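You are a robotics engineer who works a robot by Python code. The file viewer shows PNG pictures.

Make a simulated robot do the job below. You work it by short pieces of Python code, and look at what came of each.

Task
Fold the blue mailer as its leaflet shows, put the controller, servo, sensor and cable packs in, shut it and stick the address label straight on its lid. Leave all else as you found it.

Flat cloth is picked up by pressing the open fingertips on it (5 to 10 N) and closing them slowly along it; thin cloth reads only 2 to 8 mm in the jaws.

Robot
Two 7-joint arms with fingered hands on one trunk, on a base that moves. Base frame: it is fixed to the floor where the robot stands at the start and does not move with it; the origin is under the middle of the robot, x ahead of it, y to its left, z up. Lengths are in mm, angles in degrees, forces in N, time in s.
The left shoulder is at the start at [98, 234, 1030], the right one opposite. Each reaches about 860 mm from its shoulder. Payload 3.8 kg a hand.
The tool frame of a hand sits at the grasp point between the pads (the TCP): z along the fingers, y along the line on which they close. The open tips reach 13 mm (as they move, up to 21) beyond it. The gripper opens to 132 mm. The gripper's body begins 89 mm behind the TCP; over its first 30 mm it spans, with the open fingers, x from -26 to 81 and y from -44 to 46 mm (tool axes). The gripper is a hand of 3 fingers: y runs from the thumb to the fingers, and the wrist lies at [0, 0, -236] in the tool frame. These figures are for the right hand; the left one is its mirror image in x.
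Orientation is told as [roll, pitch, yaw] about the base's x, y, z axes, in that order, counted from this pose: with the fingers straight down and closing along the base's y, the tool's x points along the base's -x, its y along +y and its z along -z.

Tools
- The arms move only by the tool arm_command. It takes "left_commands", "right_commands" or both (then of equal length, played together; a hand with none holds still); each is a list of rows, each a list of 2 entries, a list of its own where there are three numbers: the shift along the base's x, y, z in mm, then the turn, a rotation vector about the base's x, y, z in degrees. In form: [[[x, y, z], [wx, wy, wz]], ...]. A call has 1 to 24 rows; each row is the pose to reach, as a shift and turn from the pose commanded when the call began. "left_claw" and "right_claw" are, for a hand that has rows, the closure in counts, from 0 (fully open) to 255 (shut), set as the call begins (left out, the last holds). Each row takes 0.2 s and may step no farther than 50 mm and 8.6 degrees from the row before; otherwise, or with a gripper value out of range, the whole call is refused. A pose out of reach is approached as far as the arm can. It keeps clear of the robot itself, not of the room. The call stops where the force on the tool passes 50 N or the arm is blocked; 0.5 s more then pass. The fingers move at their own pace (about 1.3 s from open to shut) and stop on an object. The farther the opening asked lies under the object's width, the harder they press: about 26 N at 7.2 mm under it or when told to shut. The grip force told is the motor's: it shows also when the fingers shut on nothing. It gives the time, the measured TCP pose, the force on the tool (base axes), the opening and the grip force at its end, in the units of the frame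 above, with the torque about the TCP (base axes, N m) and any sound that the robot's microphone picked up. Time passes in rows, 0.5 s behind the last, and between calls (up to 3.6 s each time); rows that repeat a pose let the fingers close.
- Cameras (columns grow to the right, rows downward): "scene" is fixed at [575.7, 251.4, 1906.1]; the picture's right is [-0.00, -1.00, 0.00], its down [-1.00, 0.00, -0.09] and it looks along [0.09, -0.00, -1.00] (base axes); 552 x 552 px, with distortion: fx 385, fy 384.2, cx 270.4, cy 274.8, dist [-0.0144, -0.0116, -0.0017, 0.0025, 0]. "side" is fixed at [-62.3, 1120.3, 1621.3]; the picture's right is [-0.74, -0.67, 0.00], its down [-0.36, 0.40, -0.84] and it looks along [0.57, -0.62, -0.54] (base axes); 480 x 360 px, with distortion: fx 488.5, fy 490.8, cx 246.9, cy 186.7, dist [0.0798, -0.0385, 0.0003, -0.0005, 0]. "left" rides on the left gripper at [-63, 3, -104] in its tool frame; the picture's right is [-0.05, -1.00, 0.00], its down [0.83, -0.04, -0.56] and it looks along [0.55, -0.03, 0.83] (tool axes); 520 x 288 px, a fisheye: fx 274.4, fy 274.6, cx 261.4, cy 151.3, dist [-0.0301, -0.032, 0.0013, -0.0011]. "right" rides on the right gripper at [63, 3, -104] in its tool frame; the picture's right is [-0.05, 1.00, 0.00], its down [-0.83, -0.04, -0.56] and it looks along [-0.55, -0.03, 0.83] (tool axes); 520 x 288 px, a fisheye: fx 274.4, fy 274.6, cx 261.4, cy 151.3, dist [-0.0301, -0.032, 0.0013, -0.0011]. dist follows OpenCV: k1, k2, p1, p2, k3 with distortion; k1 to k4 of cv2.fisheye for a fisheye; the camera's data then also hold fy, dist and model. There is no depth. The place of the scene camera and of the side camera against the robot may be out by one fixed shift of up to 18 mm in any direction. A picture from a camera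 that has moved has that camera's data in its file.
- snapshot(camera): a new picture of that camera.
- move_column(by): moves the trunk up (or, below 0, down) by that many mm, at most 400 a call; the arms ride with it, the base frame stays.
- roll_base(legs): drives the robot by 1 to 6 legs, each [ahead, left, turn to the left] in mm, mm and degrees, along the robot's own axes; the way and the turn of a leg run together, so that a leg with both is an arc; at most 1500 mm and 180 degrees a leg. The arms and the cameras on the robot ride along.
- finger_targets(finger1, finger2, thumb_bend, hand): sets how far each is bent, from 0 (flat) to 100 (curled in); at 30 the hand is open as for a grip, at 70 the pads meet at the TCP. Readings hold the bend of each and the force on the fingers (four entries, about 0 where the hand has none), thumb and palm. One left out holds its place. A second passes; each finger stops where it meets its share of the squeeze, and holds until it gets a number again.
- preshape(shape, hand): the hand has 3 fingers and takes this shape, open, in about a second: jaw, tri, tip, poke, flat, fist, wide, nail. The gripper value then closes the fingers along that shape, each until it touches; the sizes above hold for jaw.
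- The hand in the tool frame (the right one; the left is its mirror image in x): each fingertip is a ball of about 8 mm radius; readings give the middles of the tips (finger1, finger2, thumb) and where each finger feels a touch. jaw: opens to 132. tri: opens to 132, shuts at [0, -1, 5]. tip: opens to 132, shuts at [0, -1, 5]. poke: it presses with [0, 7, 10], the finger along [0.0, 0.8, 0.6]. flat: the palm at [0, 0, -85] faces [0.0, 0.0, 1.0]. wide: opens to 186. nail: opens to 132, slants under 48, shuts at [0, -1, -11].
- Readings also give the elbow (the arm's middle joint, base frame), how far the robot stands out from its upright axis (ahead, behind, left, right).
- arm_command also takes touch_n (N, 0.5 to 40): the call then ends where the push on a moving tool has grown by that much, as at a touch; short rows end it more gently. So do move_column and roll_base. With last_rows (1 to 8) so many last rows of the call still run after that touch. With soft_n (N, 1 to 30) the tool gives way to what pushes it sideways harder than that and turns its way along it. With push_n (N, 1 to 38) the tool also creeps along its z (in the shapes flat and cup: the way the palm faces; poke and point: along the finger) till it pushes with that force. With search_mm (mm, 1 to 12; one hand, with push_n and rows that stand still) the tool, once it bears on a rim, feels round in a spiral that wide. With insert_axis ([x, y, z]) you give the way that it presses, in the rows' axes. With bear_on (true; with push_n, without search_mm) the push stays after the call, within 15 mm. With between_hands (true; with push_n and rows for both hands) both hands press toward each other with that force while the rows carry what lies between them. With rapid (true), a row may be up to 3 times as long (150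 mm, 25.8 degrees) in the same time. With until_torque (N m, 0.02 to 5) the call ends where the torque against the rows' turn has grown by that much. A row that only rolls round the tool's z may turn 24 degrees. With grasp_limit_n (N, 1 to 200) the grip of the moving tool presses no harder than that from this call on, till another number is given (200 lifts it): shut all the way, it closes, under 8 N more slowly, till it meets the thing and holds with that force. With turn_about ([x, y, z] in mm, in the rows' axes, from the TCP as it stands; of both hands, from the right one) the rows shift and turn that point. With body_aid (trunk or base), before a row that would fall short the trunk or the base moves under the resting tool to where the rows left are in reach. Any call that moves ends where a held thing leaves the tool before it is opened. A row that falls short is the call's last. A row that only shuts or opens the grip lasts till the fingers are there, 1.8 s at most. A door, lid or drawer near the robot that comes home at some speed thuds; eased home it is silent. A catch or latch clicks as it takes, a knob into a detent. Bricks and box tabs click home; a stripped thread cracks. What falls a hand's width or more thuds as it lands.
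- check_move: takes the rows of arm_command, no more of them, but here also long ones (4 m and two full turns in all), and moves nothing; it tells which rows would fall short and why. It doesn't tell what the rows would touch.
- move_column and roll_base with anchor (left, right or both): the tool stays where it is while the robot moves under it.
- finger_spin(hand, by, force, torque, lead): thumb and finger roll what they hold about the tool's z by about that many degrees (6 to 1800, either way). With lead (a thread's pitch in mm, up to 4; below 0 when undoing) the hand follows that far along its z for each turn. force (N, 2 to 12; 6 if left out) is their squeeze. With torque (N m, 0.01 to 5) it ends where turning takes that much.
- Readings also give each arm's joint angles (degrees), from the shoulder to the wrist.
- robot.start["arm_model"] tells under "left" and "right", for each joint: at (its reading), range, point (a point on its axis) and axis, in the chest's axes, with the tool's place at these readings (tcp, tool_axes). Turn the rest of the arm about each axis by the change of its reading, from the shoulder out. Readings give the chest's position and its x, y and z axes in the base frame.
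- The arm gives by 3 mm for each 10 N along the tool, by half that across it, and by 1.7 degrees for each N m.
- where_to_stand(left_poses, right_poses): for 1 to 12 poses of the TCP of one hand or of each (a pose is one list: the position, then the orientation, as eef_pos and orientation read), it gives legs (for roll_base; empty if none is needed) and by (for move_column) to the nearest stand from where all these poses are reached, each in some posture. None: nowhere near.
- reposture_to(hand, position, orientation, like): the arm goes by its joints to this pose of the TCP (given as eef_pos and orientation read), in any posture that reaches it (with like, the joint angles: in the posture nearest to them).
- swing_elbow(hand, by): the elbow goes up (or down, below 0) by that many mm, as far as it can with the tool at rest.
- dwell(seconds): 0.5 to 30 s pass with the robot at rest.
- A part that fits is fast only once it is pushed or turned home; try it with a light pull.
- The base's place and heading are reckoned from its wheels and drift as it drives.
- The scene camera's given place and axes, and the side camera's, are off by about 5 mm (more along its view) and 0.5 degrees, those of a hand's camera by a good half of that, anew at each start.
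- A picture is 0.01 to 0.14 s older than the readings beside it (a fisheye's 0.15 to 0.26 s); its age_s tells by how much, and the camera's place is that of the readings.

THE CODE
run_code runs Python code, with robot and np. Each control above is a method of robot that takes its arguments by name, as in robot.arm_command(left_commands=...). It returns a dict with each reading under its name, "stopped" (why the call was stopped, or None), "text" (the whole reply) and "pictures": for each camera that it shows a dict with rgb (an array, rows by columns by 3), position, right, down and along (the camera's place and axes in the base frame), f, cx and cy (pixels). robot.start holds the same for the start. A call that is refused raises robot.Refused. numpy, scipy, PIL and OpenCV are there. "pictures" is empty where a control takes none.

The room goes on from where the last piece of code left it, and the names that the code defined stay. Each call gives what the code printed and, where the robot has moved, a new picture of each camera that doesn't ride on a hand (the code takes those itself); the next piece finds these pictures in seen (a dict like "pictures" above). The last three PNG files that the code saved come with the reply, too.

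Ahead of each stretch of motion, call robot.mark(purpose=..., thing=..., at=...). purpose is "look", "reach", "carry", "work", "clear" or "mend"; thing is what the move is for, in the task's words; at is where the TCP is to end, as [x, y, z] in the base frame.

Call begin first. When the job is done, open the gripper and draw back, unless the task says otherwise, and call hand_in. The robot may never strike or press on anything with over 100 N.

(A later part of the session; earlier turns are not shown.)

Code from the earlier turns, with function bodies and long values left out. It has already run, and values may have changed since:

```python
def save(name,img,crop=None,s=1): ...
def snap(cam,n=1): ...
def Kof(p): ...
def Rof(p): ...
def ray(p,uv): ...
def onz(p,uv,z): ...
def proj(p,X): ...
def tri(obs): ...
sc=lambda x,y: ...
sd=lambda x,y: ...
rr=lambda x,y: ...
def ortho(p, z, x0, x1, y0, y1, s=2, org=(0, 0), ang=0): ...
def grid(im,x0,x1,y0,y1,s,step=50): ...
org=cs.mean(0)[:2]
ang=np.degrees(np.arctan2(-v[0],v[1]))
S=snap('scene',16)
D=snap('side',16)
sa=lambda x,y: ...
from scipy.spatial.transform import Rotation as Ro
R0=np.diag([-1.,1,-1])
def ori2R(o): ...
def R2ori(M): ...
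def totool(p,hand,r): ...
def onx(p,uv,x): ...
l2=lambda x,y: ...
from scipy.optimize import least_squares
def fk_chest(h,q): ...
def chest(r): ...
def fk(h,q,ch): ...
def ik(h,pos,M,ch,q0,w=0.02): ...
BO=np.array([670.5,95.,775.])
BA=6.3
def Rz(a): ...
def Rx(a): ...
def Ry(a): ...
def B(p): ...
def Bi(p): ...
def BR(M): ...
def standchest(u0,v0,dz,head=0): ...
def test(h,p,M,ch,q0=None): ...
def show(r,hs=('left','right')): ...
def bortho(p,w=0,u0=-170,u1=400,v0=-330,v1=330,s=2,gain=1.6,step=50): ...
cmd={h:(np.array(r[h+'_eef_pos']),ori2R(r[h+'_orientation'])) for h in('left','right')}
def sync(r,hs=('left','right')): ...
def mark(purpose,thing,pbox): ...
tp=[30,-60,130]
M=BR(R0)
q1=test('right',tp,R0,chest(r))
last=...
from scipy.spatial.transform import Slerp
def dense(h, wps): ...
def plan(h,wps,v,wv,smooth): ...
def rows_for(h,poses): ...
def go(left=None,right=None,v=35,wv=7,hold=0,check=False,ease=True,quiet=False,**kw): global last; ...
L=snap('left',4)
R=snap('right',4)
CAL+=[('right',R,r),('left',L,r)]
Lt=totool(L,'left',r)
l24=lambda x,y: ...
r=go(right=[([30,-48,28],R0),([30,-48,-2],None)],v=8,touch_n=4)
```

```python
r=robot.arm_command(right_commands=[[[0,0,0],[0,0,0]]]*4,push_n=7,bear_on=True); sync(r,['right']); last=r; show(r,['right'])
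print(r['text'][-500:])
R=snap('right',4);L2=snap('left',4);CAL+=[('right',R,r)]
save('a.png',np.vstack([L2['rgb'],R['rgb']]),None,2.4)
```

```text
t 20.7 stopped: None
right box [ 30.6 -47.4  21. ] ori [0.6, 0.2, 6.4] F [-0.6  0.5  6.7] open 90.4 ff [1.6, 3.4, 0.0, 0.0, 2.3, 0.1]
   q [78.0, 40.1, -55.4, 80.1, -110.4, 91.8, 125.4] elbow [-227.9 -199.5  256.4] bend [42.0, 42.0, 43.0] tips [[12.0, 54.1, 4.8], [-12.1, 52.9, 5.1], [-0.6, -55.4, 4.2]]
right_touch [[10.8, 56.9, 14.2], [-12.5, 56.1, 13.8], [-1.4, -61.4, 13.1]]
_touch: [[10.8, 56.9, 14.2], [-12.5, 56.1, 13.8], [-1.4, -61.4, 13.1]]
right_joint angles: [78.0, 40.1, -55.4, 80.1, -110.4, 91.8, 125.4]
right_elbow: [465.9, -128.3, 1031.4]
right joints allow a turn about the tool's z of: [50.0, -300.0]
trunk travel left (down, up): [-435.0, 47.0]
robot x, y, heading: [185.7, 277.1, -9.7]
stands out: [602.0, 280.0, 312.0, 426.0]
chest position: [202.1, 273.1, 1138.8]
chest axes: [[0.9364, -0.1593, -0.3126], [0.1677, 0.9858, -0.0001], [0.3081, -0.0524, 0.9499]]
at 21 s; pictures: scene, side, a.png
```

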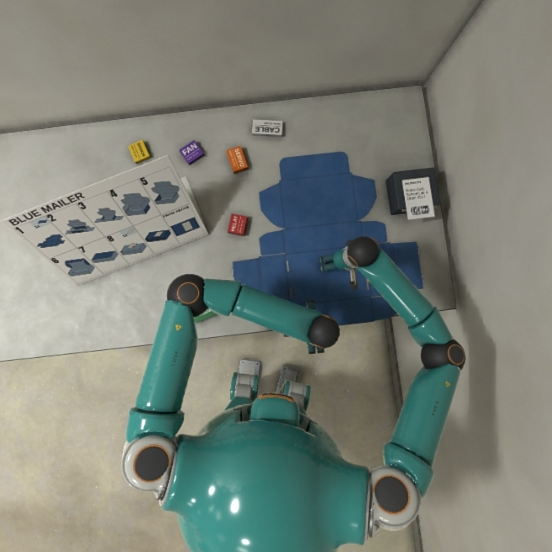

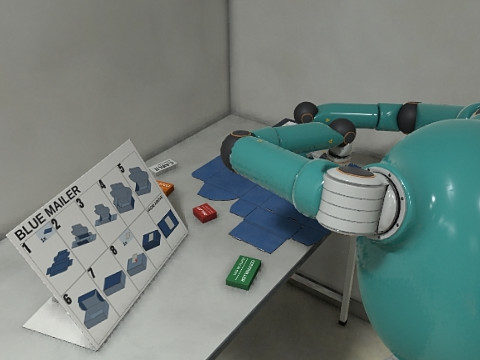

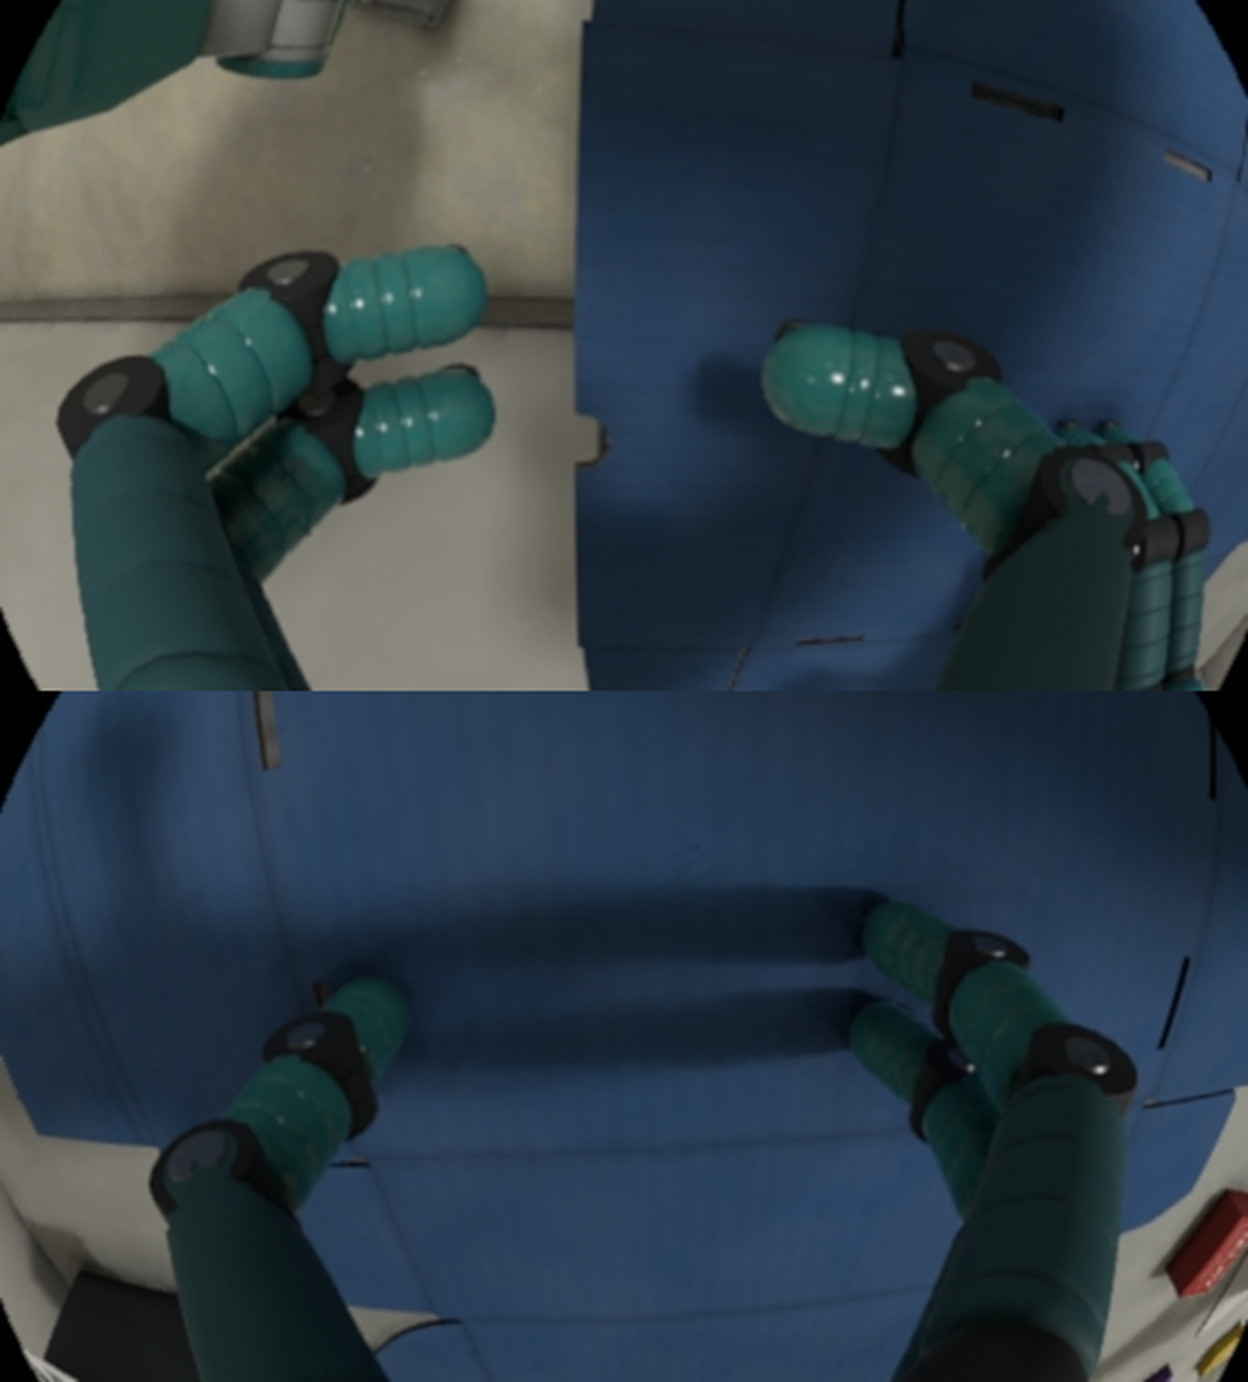

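```python
BO[2]=780.
a=bortho(L2,2,-190,110,-160,160,3,2.2,20); b=bortho(R,2,-60,240,-230,150,3,2.2,20)
save('a.png',a);save('b.png',b); save('c.png',bortho(CAL[2][1],2,-80,390,-330,260,2.2))
```

```text
at 21 s; pictures: a.png, b.png, c.png
```

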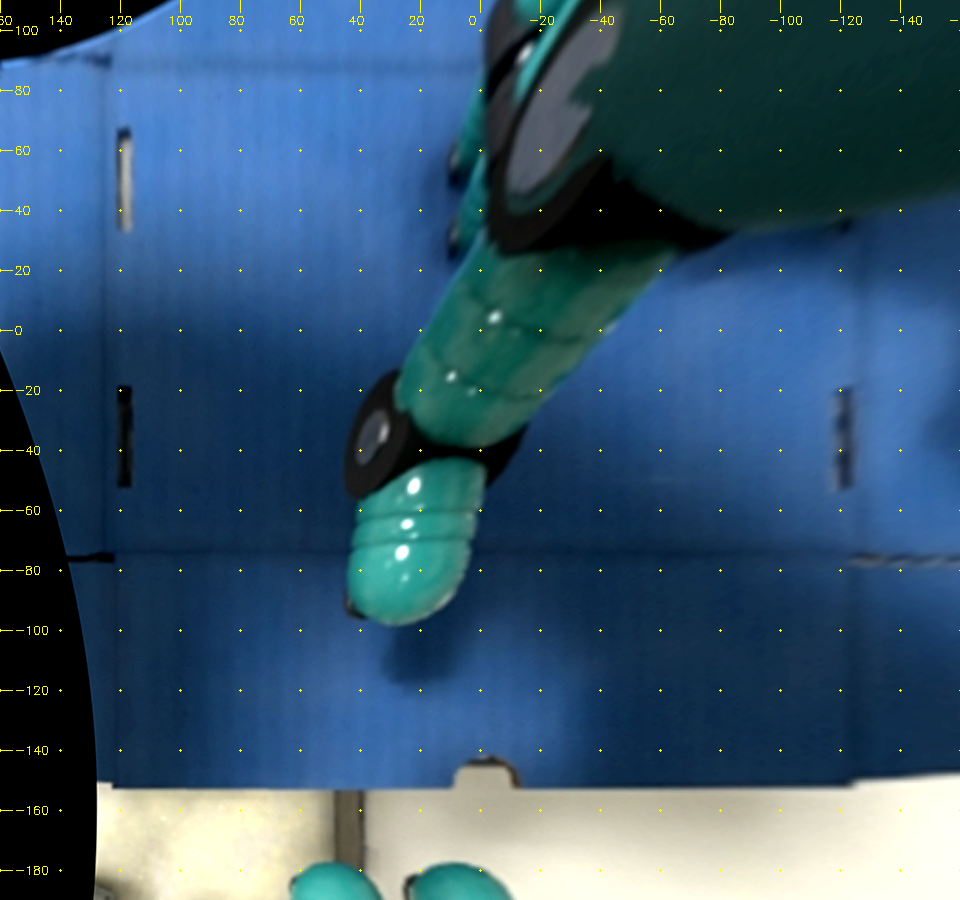

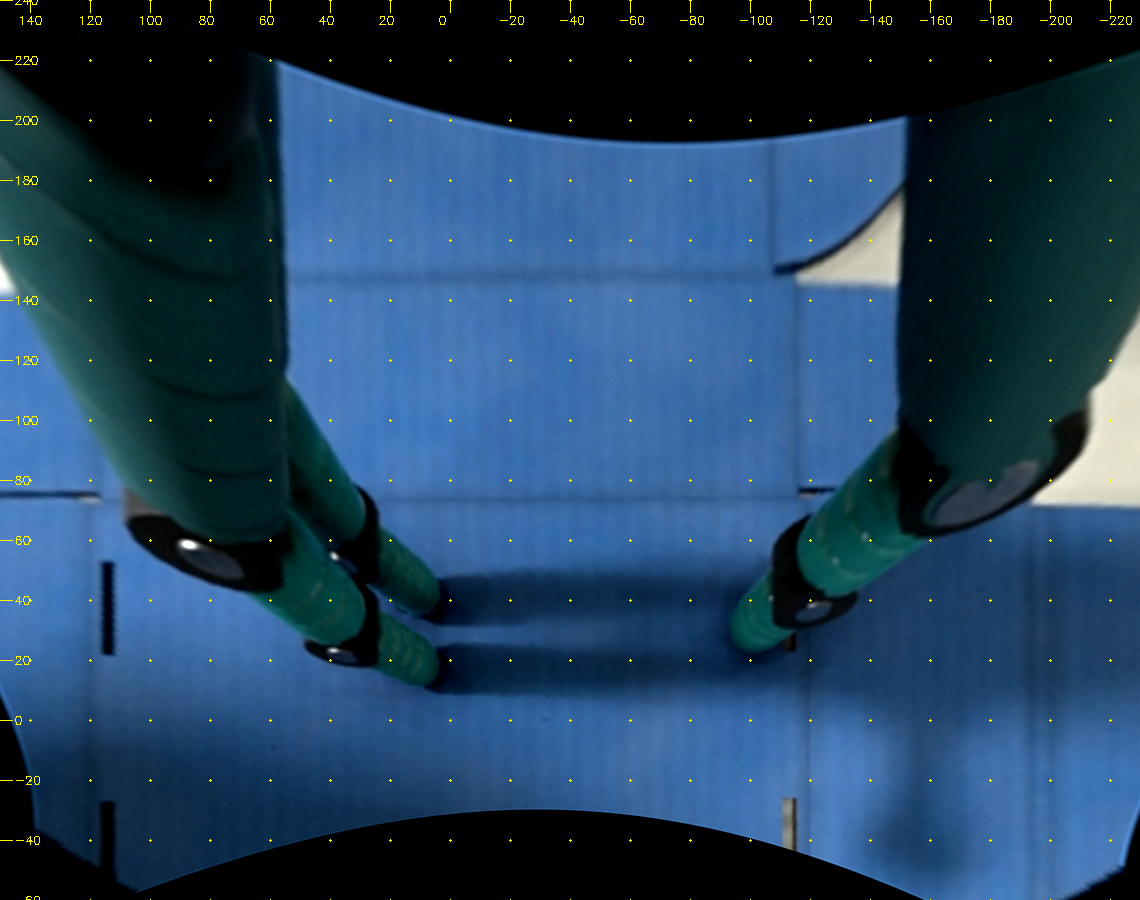

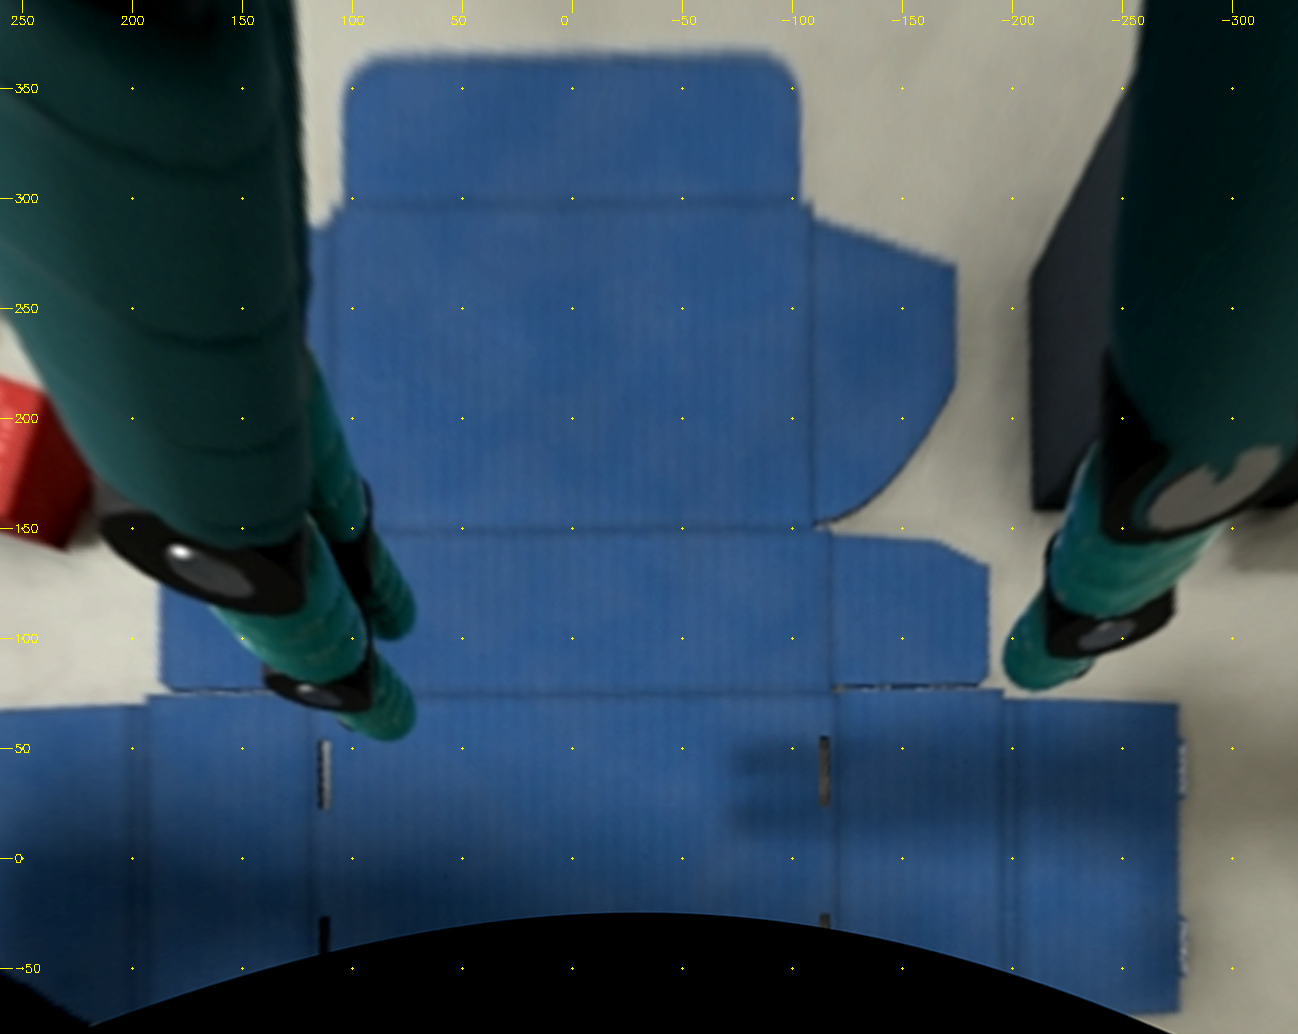

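```python
def opix(p,z,u1,v1,s,c,rw,org_=None,ang_=None):
    org_=BO[:2] if org_ is None else org_; ang_=BA if ang_ is None else ang_
    q=Rz(ang_)@np.array([u1-rw/s,v1-c/s,0]); return proj(p,[org_[0]+q[0],org_[1]+q[1],z])
names=['sv','sf','sn','iv','iu','wv','fu','cu','lv','lu']; g0=np.array([113.5,54,23,275,70,116,149,77,174,270.])
def feat(n,g):
    d=dict(zip(names,g)); s=1 if n[0]=='L' else -1; k=n[1:]
    return {'bf':(d['sf'],s*d['sv']),'bn':(d['sn'],s*d['sv']),'ff':(-d['sn'],s*d['sv']),'fn':(-d['sf'],s*d['sv']),
      'ib':(d['iu'],s*d['iv']),'if':(-d['iu'],s*d['iv']),'we':(-d['fu'],s*d['wv']),'no':(-d['fu'],0),'cb':(d['cu'],s*d['wv']),'cf':(-d['cu'],s*d['wv']),'lf':(d['lu'],s*d['lv'])}[k]
OBS=[]
def add(cam,p,z,u1,v1,s,d,**k):
    for n,(c,rw) in d.items(): OBS.append((cam,p,n,opix(p,z,u1,v1,s,c,rw,**k)))
add('left',L2,782,110,160,3,dict(Lbf=(124,128),Lbn=(124,231),Lff=(125,386),Lfn=(125,487),Rff=(843,390),Rfn=(843,488),Lwe=(112,788),Rwe=(852,787),Lno=(486,788),Lcb=(110,61),Lcf=(114,558),Rcf=(853,560)))
add('right',R,782,240,150,3,dict(Lbf=(108,562),Lbn=(108,655),Lff=(108,801),Rff=(790,798),Rcb=(799,491),Lcb=(101,497)))
add('right',CAL[2][1],782,390,260,2.2,dict(Lbf=(324,741),Lbn=(324,809),Rbf=(824,736),Rbn=(824,805),Lff=(324,917),Rff=(824,913),Rib=(1179,703),Rif=(1179,1013),Rlf=(956,265)))
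add('right',CAL[0][1],775,400,330,2,dict(Lbf=(427,692),Lbn=(428,756),Lff=(428,855),Lfn=(429,919),Rbf=(888,690),Rbn=(888,754),Rff=(889,853),Rfn=(890,918),Rib=(1216,659),Rif=(1217,943),Lib=(101,663),Rlf=(1013,253)))
add('left',CAL[1][1],775,0,450,2,dict(Lif=(352,135),Lwe=(677,303),Rwe=(1168,301),Lno=(927,303),Lcf=(677,152),Rcf=(1168,152)))
add('scene',S,772,420,320,2,dict(Lbf=(410,724),Lbn=(410,793),Lff=(410,886),Lfn=(410,954),Rbf=(867,724),Rbn=(867,793),Rff=(867,886),Rfn=(867,954),Lib=(89,696),Lif=(89,977),Rib=(1190,700),Rif=(1188,982),Llf=(291,296),Rlf=(992,296)),org_=org,ang_=ang)
for n,uv in dict(Lib=(472,803),Lif=(723,922),Llf=(286,567),Rlf=(670,301),Rib=(1047,331),Lbf=(692,649),Lbn=(745,672),Lff=(829,705),Lfn=(888,731)).items(): OBS.append(('side',D,n,np.array(sd(*uv))))
CC={c:np.zeros(6) for c in('left','right','scene','side')}
def fix(p,cam,x=None):
    x=CC[cam] if x is None else x; A=Rof(p); q=dict(p); q['position']=p['position']+x[:3]@A
    A2=Ro.from_rotvec(x[3:],degrees=True).as_matrix()@A; q['right'],q['down'],q['along']=A2; return q
tipsL=np.array(CAL[4][2]['left_fingertips'])@ori2R(CAL[4][2]['left_orientation']).T+CAL[4][2]['left_eef_pos']
tipuv=np.array([l24(439,295),l24(453,412),l24(814,378)])
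def res(x):
    cc=dict(zip(CC,x[:24].reshape(4,6))); o=x[24:27]; g=x[27:]; out=[]
    for cam,p,n,uv in OBS:
        f=feat(n,g); X=np.r_[BO[:2]+o[:2],782]+Rz(BA+o[2])@[f[0],f[1],0]
        out+=list((proj(fix(p,cam,cc[cam]),X)-uv)/(.4 if cam in('scene','side') else .8))
    out+=list(((proj(fix(CAL[4][1],'left',cc['left']),tipsL)-tipuv)/2).ravel())
    for c in cc: out+=list(cc[c]/([3,3,5,.3,.3,.3] if c in('left','right') else [15,15,15,.5,.5,.5]))
    return np.array(out)
s=least_squares(res,np.r_[np.zeros(27),g0],loss='soft_l1')
print(np.round(s.x[:24].reshape(4,6),2).tolist(),s.x[24:27],dict(zip(names,s.x[27:].round(1))),np.sqrt(np.mean(s.fun**2)))
CC=dict(zip(CC,s.x[:24].reshape(4,6))); BO[:2]+=s.x[24:26]; BA+=s.x[26]; print(BO,BA)
def shot(cam,n=3): return fix(snap(cam,n),cam)
S0=fix(S,'scene');D0=fix(D,'side')
save('a.png',bortho(S0,2,-170,500,-400,480,1.6))
save('b.png',bortho(fix(L2,'left'),2,-190,110,-160,160,3,2.2,20))
```

```text
[[0.1, -0.07, 8.88, 0.14, 0.15, 0.13], [-1.63, 0.8, -0.09, 0.19, -0.18, -0.36], [-7.97, 5.42, -12.57, 0.17, 0.19, 0.25], [-6.78, -4.17, -6.09, 0.13, 0.33, -0.2]] [-0.5 -0.4  0.1] {'sv': np.float64(114.3), 'sf': np.float64(56.7), 'sn': np.float64(24.5), 'iv': np.float64(275.2), 'iu': np.float64(70.4), 'wv': np.float64(118.1), 'fu': np.float64(151.6), 'cu': np.float64(78.6), 'lv': np.float64(175.7), 'lu': np.float64(271.5)} 0.5566958383851766
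[670.   94.6 780. ] 6.3690497766447365
at 21 s; pictures: a.png, b.png
```

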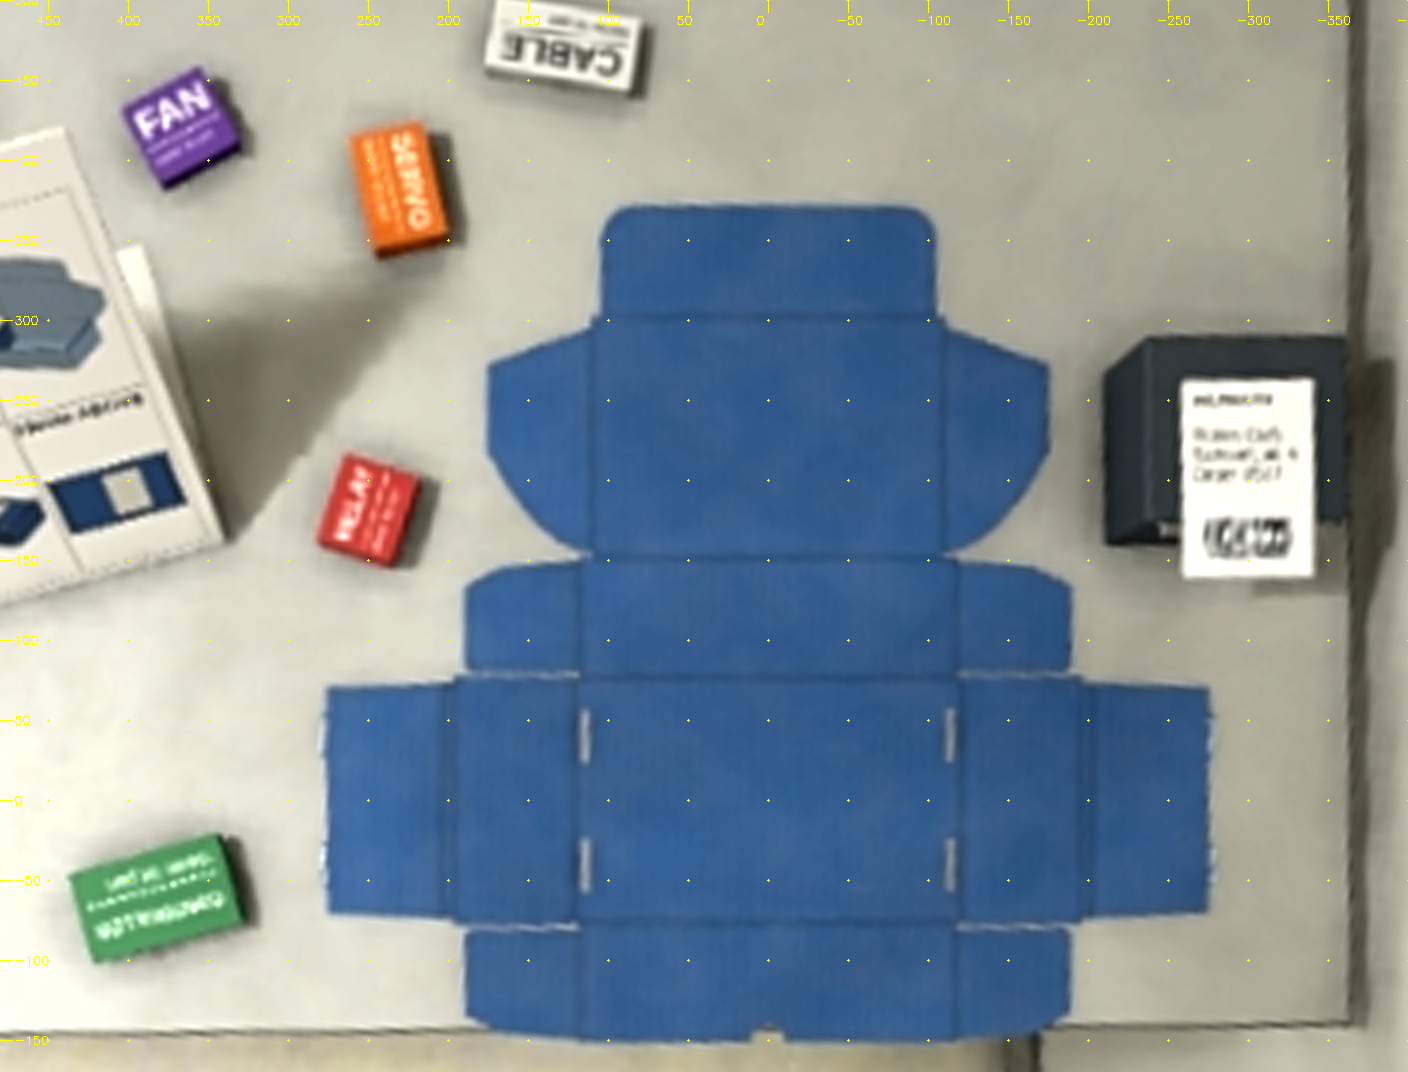

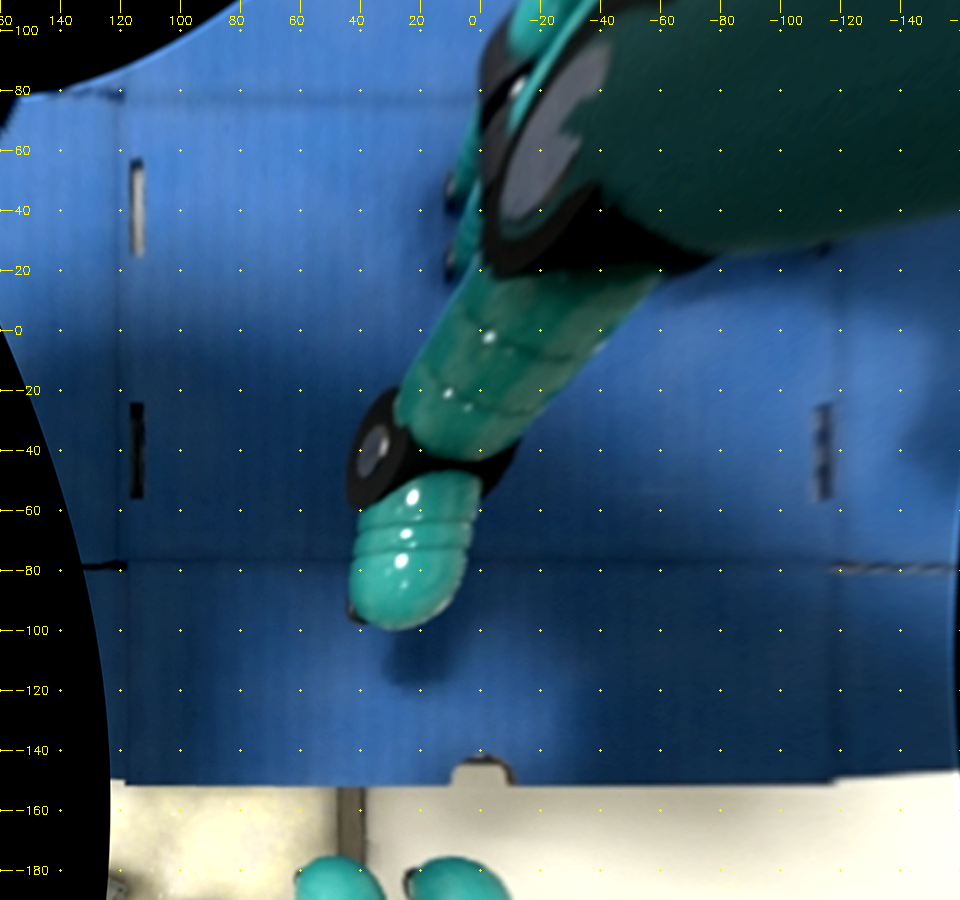

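```python
Lt=totool(fix(L,'left'),'left',CAL[4][2])
for n,uv,x in [('f j2',l24(107,390),-23),('f j3',l24(287,272),-22),('f nail',l24(464,246),-14),('th j2',l24(1100,487),-11),('th j3',l24(953,354),-10),('th nail',l24(783,326),-3)]: print(n,onx(Lt,uv,x))
FT=np.array([0,29.8,-11.])
def tipw(p,M,t=FT): return (np.array(p,float)-M@t,M)
def Mf(t): return Ry(-t)@Rz(90)@R0
def farc(th,r=60,v=70):
    a=np.radians(th); return [-77-r*np.cos(a)-9*np.sin(a),v,1+r*np.sin(a)-9*np.cos(a)]
print(Mf(30)[:,2],Mf(30)[:,1])
w1=[tipw([-172,70,25],Mf(22)),tipw([-168,70,-10],Mf(30)),tipw([-154,70,-13],Mf(30))]
w2=[tipw([-153,70,0],Mf(30)),tipw([-148,70,7],Mf(30)),tipw(farc(20,63),Mf(29))]+[tipw(farc(t),Mf(30-t/5.)) for t in(30,45,60,75,90,105)]
go(left=w1+w2,check=True)
mark('reach','blue mailer',w1[-1][0])
r=go(left=w1,v=20,wv=6)
L=shot('left'); save('a.png',L['rgb'],None,2.4)
```

```text
f j2 [-23.   59.2 -54.4]
f j3 [-22.   47.8 -24.3]
f nail [-14.   28.5   2.3]
th j2 [-11.  -61.6 -50.6]
th j3 [-10.  -50.9 -18.2]
th nail [ -3.  -26.8  -0.6]
[ 0.5  0.  -0.9] [-0.9  0.  -0.5]
every row is in reach
left fingertips at the last pose, as now bent (base frame): [[592.0, 168.0, 841.0], [595.0, 144.0, 841.0], [653.0, 162.0, 851.0]]
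t 22.5 stopped: None
left box [-122.8   69.6   -7.6] ori [-29.8, -0.2, 96.2] F [ 0.6 -0.3 -0.2] open 42.7 ff [0.0, 0.0, 0.1, 0.1, 0.0, 0.0]
   q [101.0, 11.3, -97.8, 105.9, -126.4, 92.8, 138.4] elbow [-60.2 284.8 304.2] bend [60.0, 60.0, 43.0] tips [[-12.0, 30.0, -11.2], [12.4, 29.5, -10.9], [-0.2, -31.1, -12.1]]
right_touch [[11.2, 57.0, 13.7], [-13.2, 55.8, 14.3], [-1.8, -59.4, 13.3]]
at 23 s; pictures: scene, side, a.png
```

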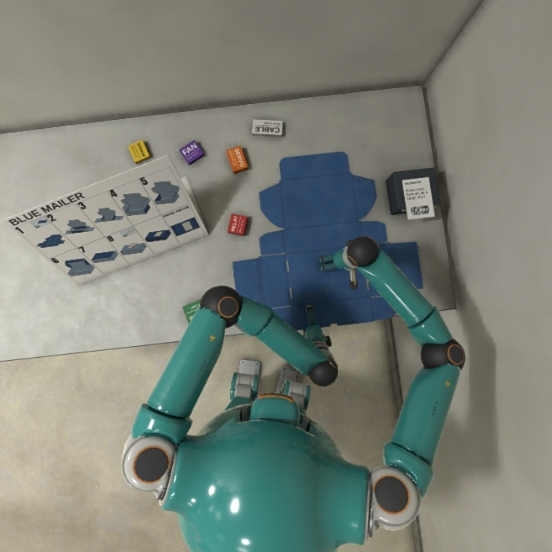

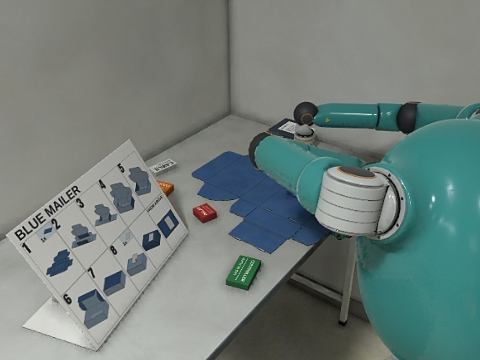

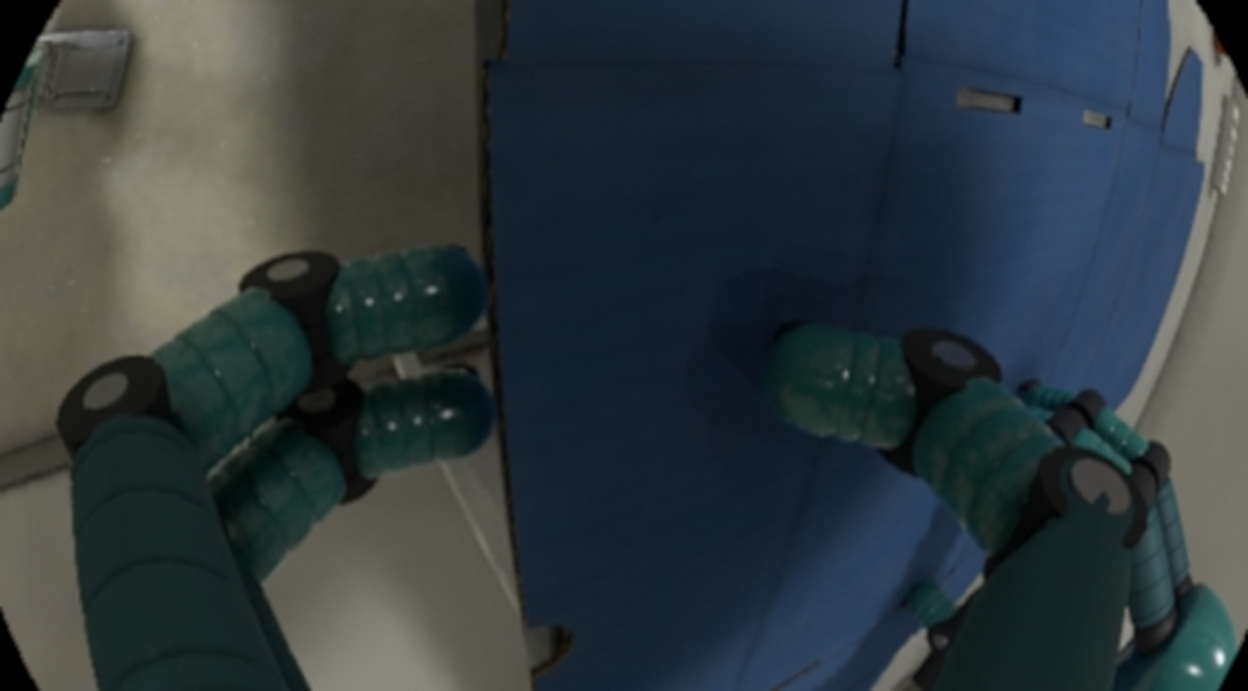

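```python
w2=[tipw([-152.5,70,-8],Mf(30)),tipw([-151.5,70,0],Mf(30)),tipw([-147,70,7],Mf(30)),tipw(farc(20,63),Mf(29))]+[tipw(farc(t),Mf(30-t/5.)) for t in(30,45,60,75,90,105)]
mark('work','blue mailer',w2[-1][0])
r=go(left=w2,v=11,wv=6,hold=3); show(r,['right'])
L=shot('left'); save('a.png',L['rgb'],None,2.4)
```

```text
t 26.1 stopped: None
left box [-39.8  68.5  54.2] ori [-9.0, -0.2, 96.0] F [-2.9  2.4 -3.2] open 42.7 ff [0.6, 3.2, 0.0, 0.1, 0.1, 0.0]
   q [102.0, 27.1, -83.4, 95.1, -103.4, 82.4, 106.8] elbow [-20.9 354.7 346.2] bend [61.0, 60.0, 43.0] tips [[-12.0, 30.0, -11.2], [11.8, 30.3, -9.4], [-0.2, -31.1, -12.1]]
left_touch [[-11.5, 22.1, -12.3], [11.8, 24.5, -11.8], None]
right_touch [[16.2, 54.9, 14.6], None, None]
t 26.1 stopped: None
right box [ 30.7 -47.1  20.4] ori [0.7, 0.1, 6.1] F [ 1.9 -0.9  6.2] open 89.2 ff [6.3, 0.0, 0.1, 0.1, 0.1, 0.1]
   q [78.2, 40.3, -55.1, 80.2, -110.1, 92.1, 125.7] elbow [-227.2 -199.8  255.4] bend [43.0, 42.0, 43.0] tips [[11.6, 51.4, 5.2], [-12.4, 53.7, 5.3], [0.4, -54.2, 3.6]]
left_touch [[-11.5, 22.1, -12.3], [11.8, 24.5, -11.8], None]
right_touch [[16.2, 54.9, 14.6], None, None]
at 26 s; pictures: scene, side, a.png
```

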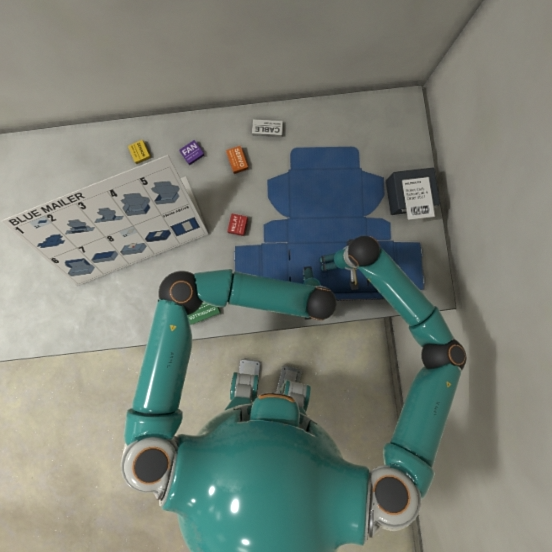

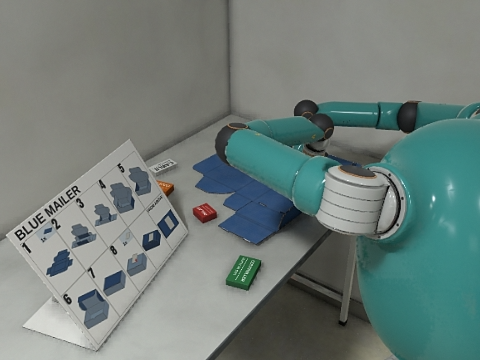

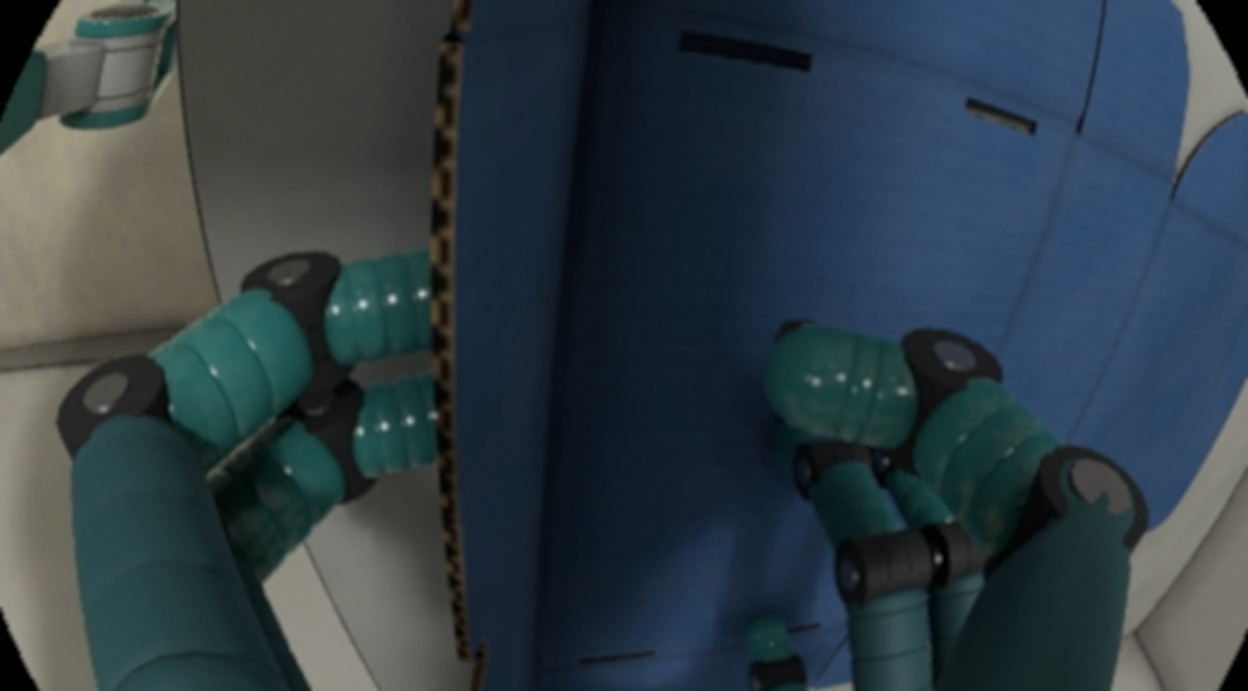

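```python
R=shot('right');Sx=shot('scene',4);Dx=shot('side',4)
save('a.png',R['rgb'],None,2.4); save('b.png',bortho(Sx,2,-170,430,-340,340,2)); save('c.png',Dx['rgb'],(170,120,350,270),7)
```

```text
at 26 s; pictures: a.png, b.png, c.png
```

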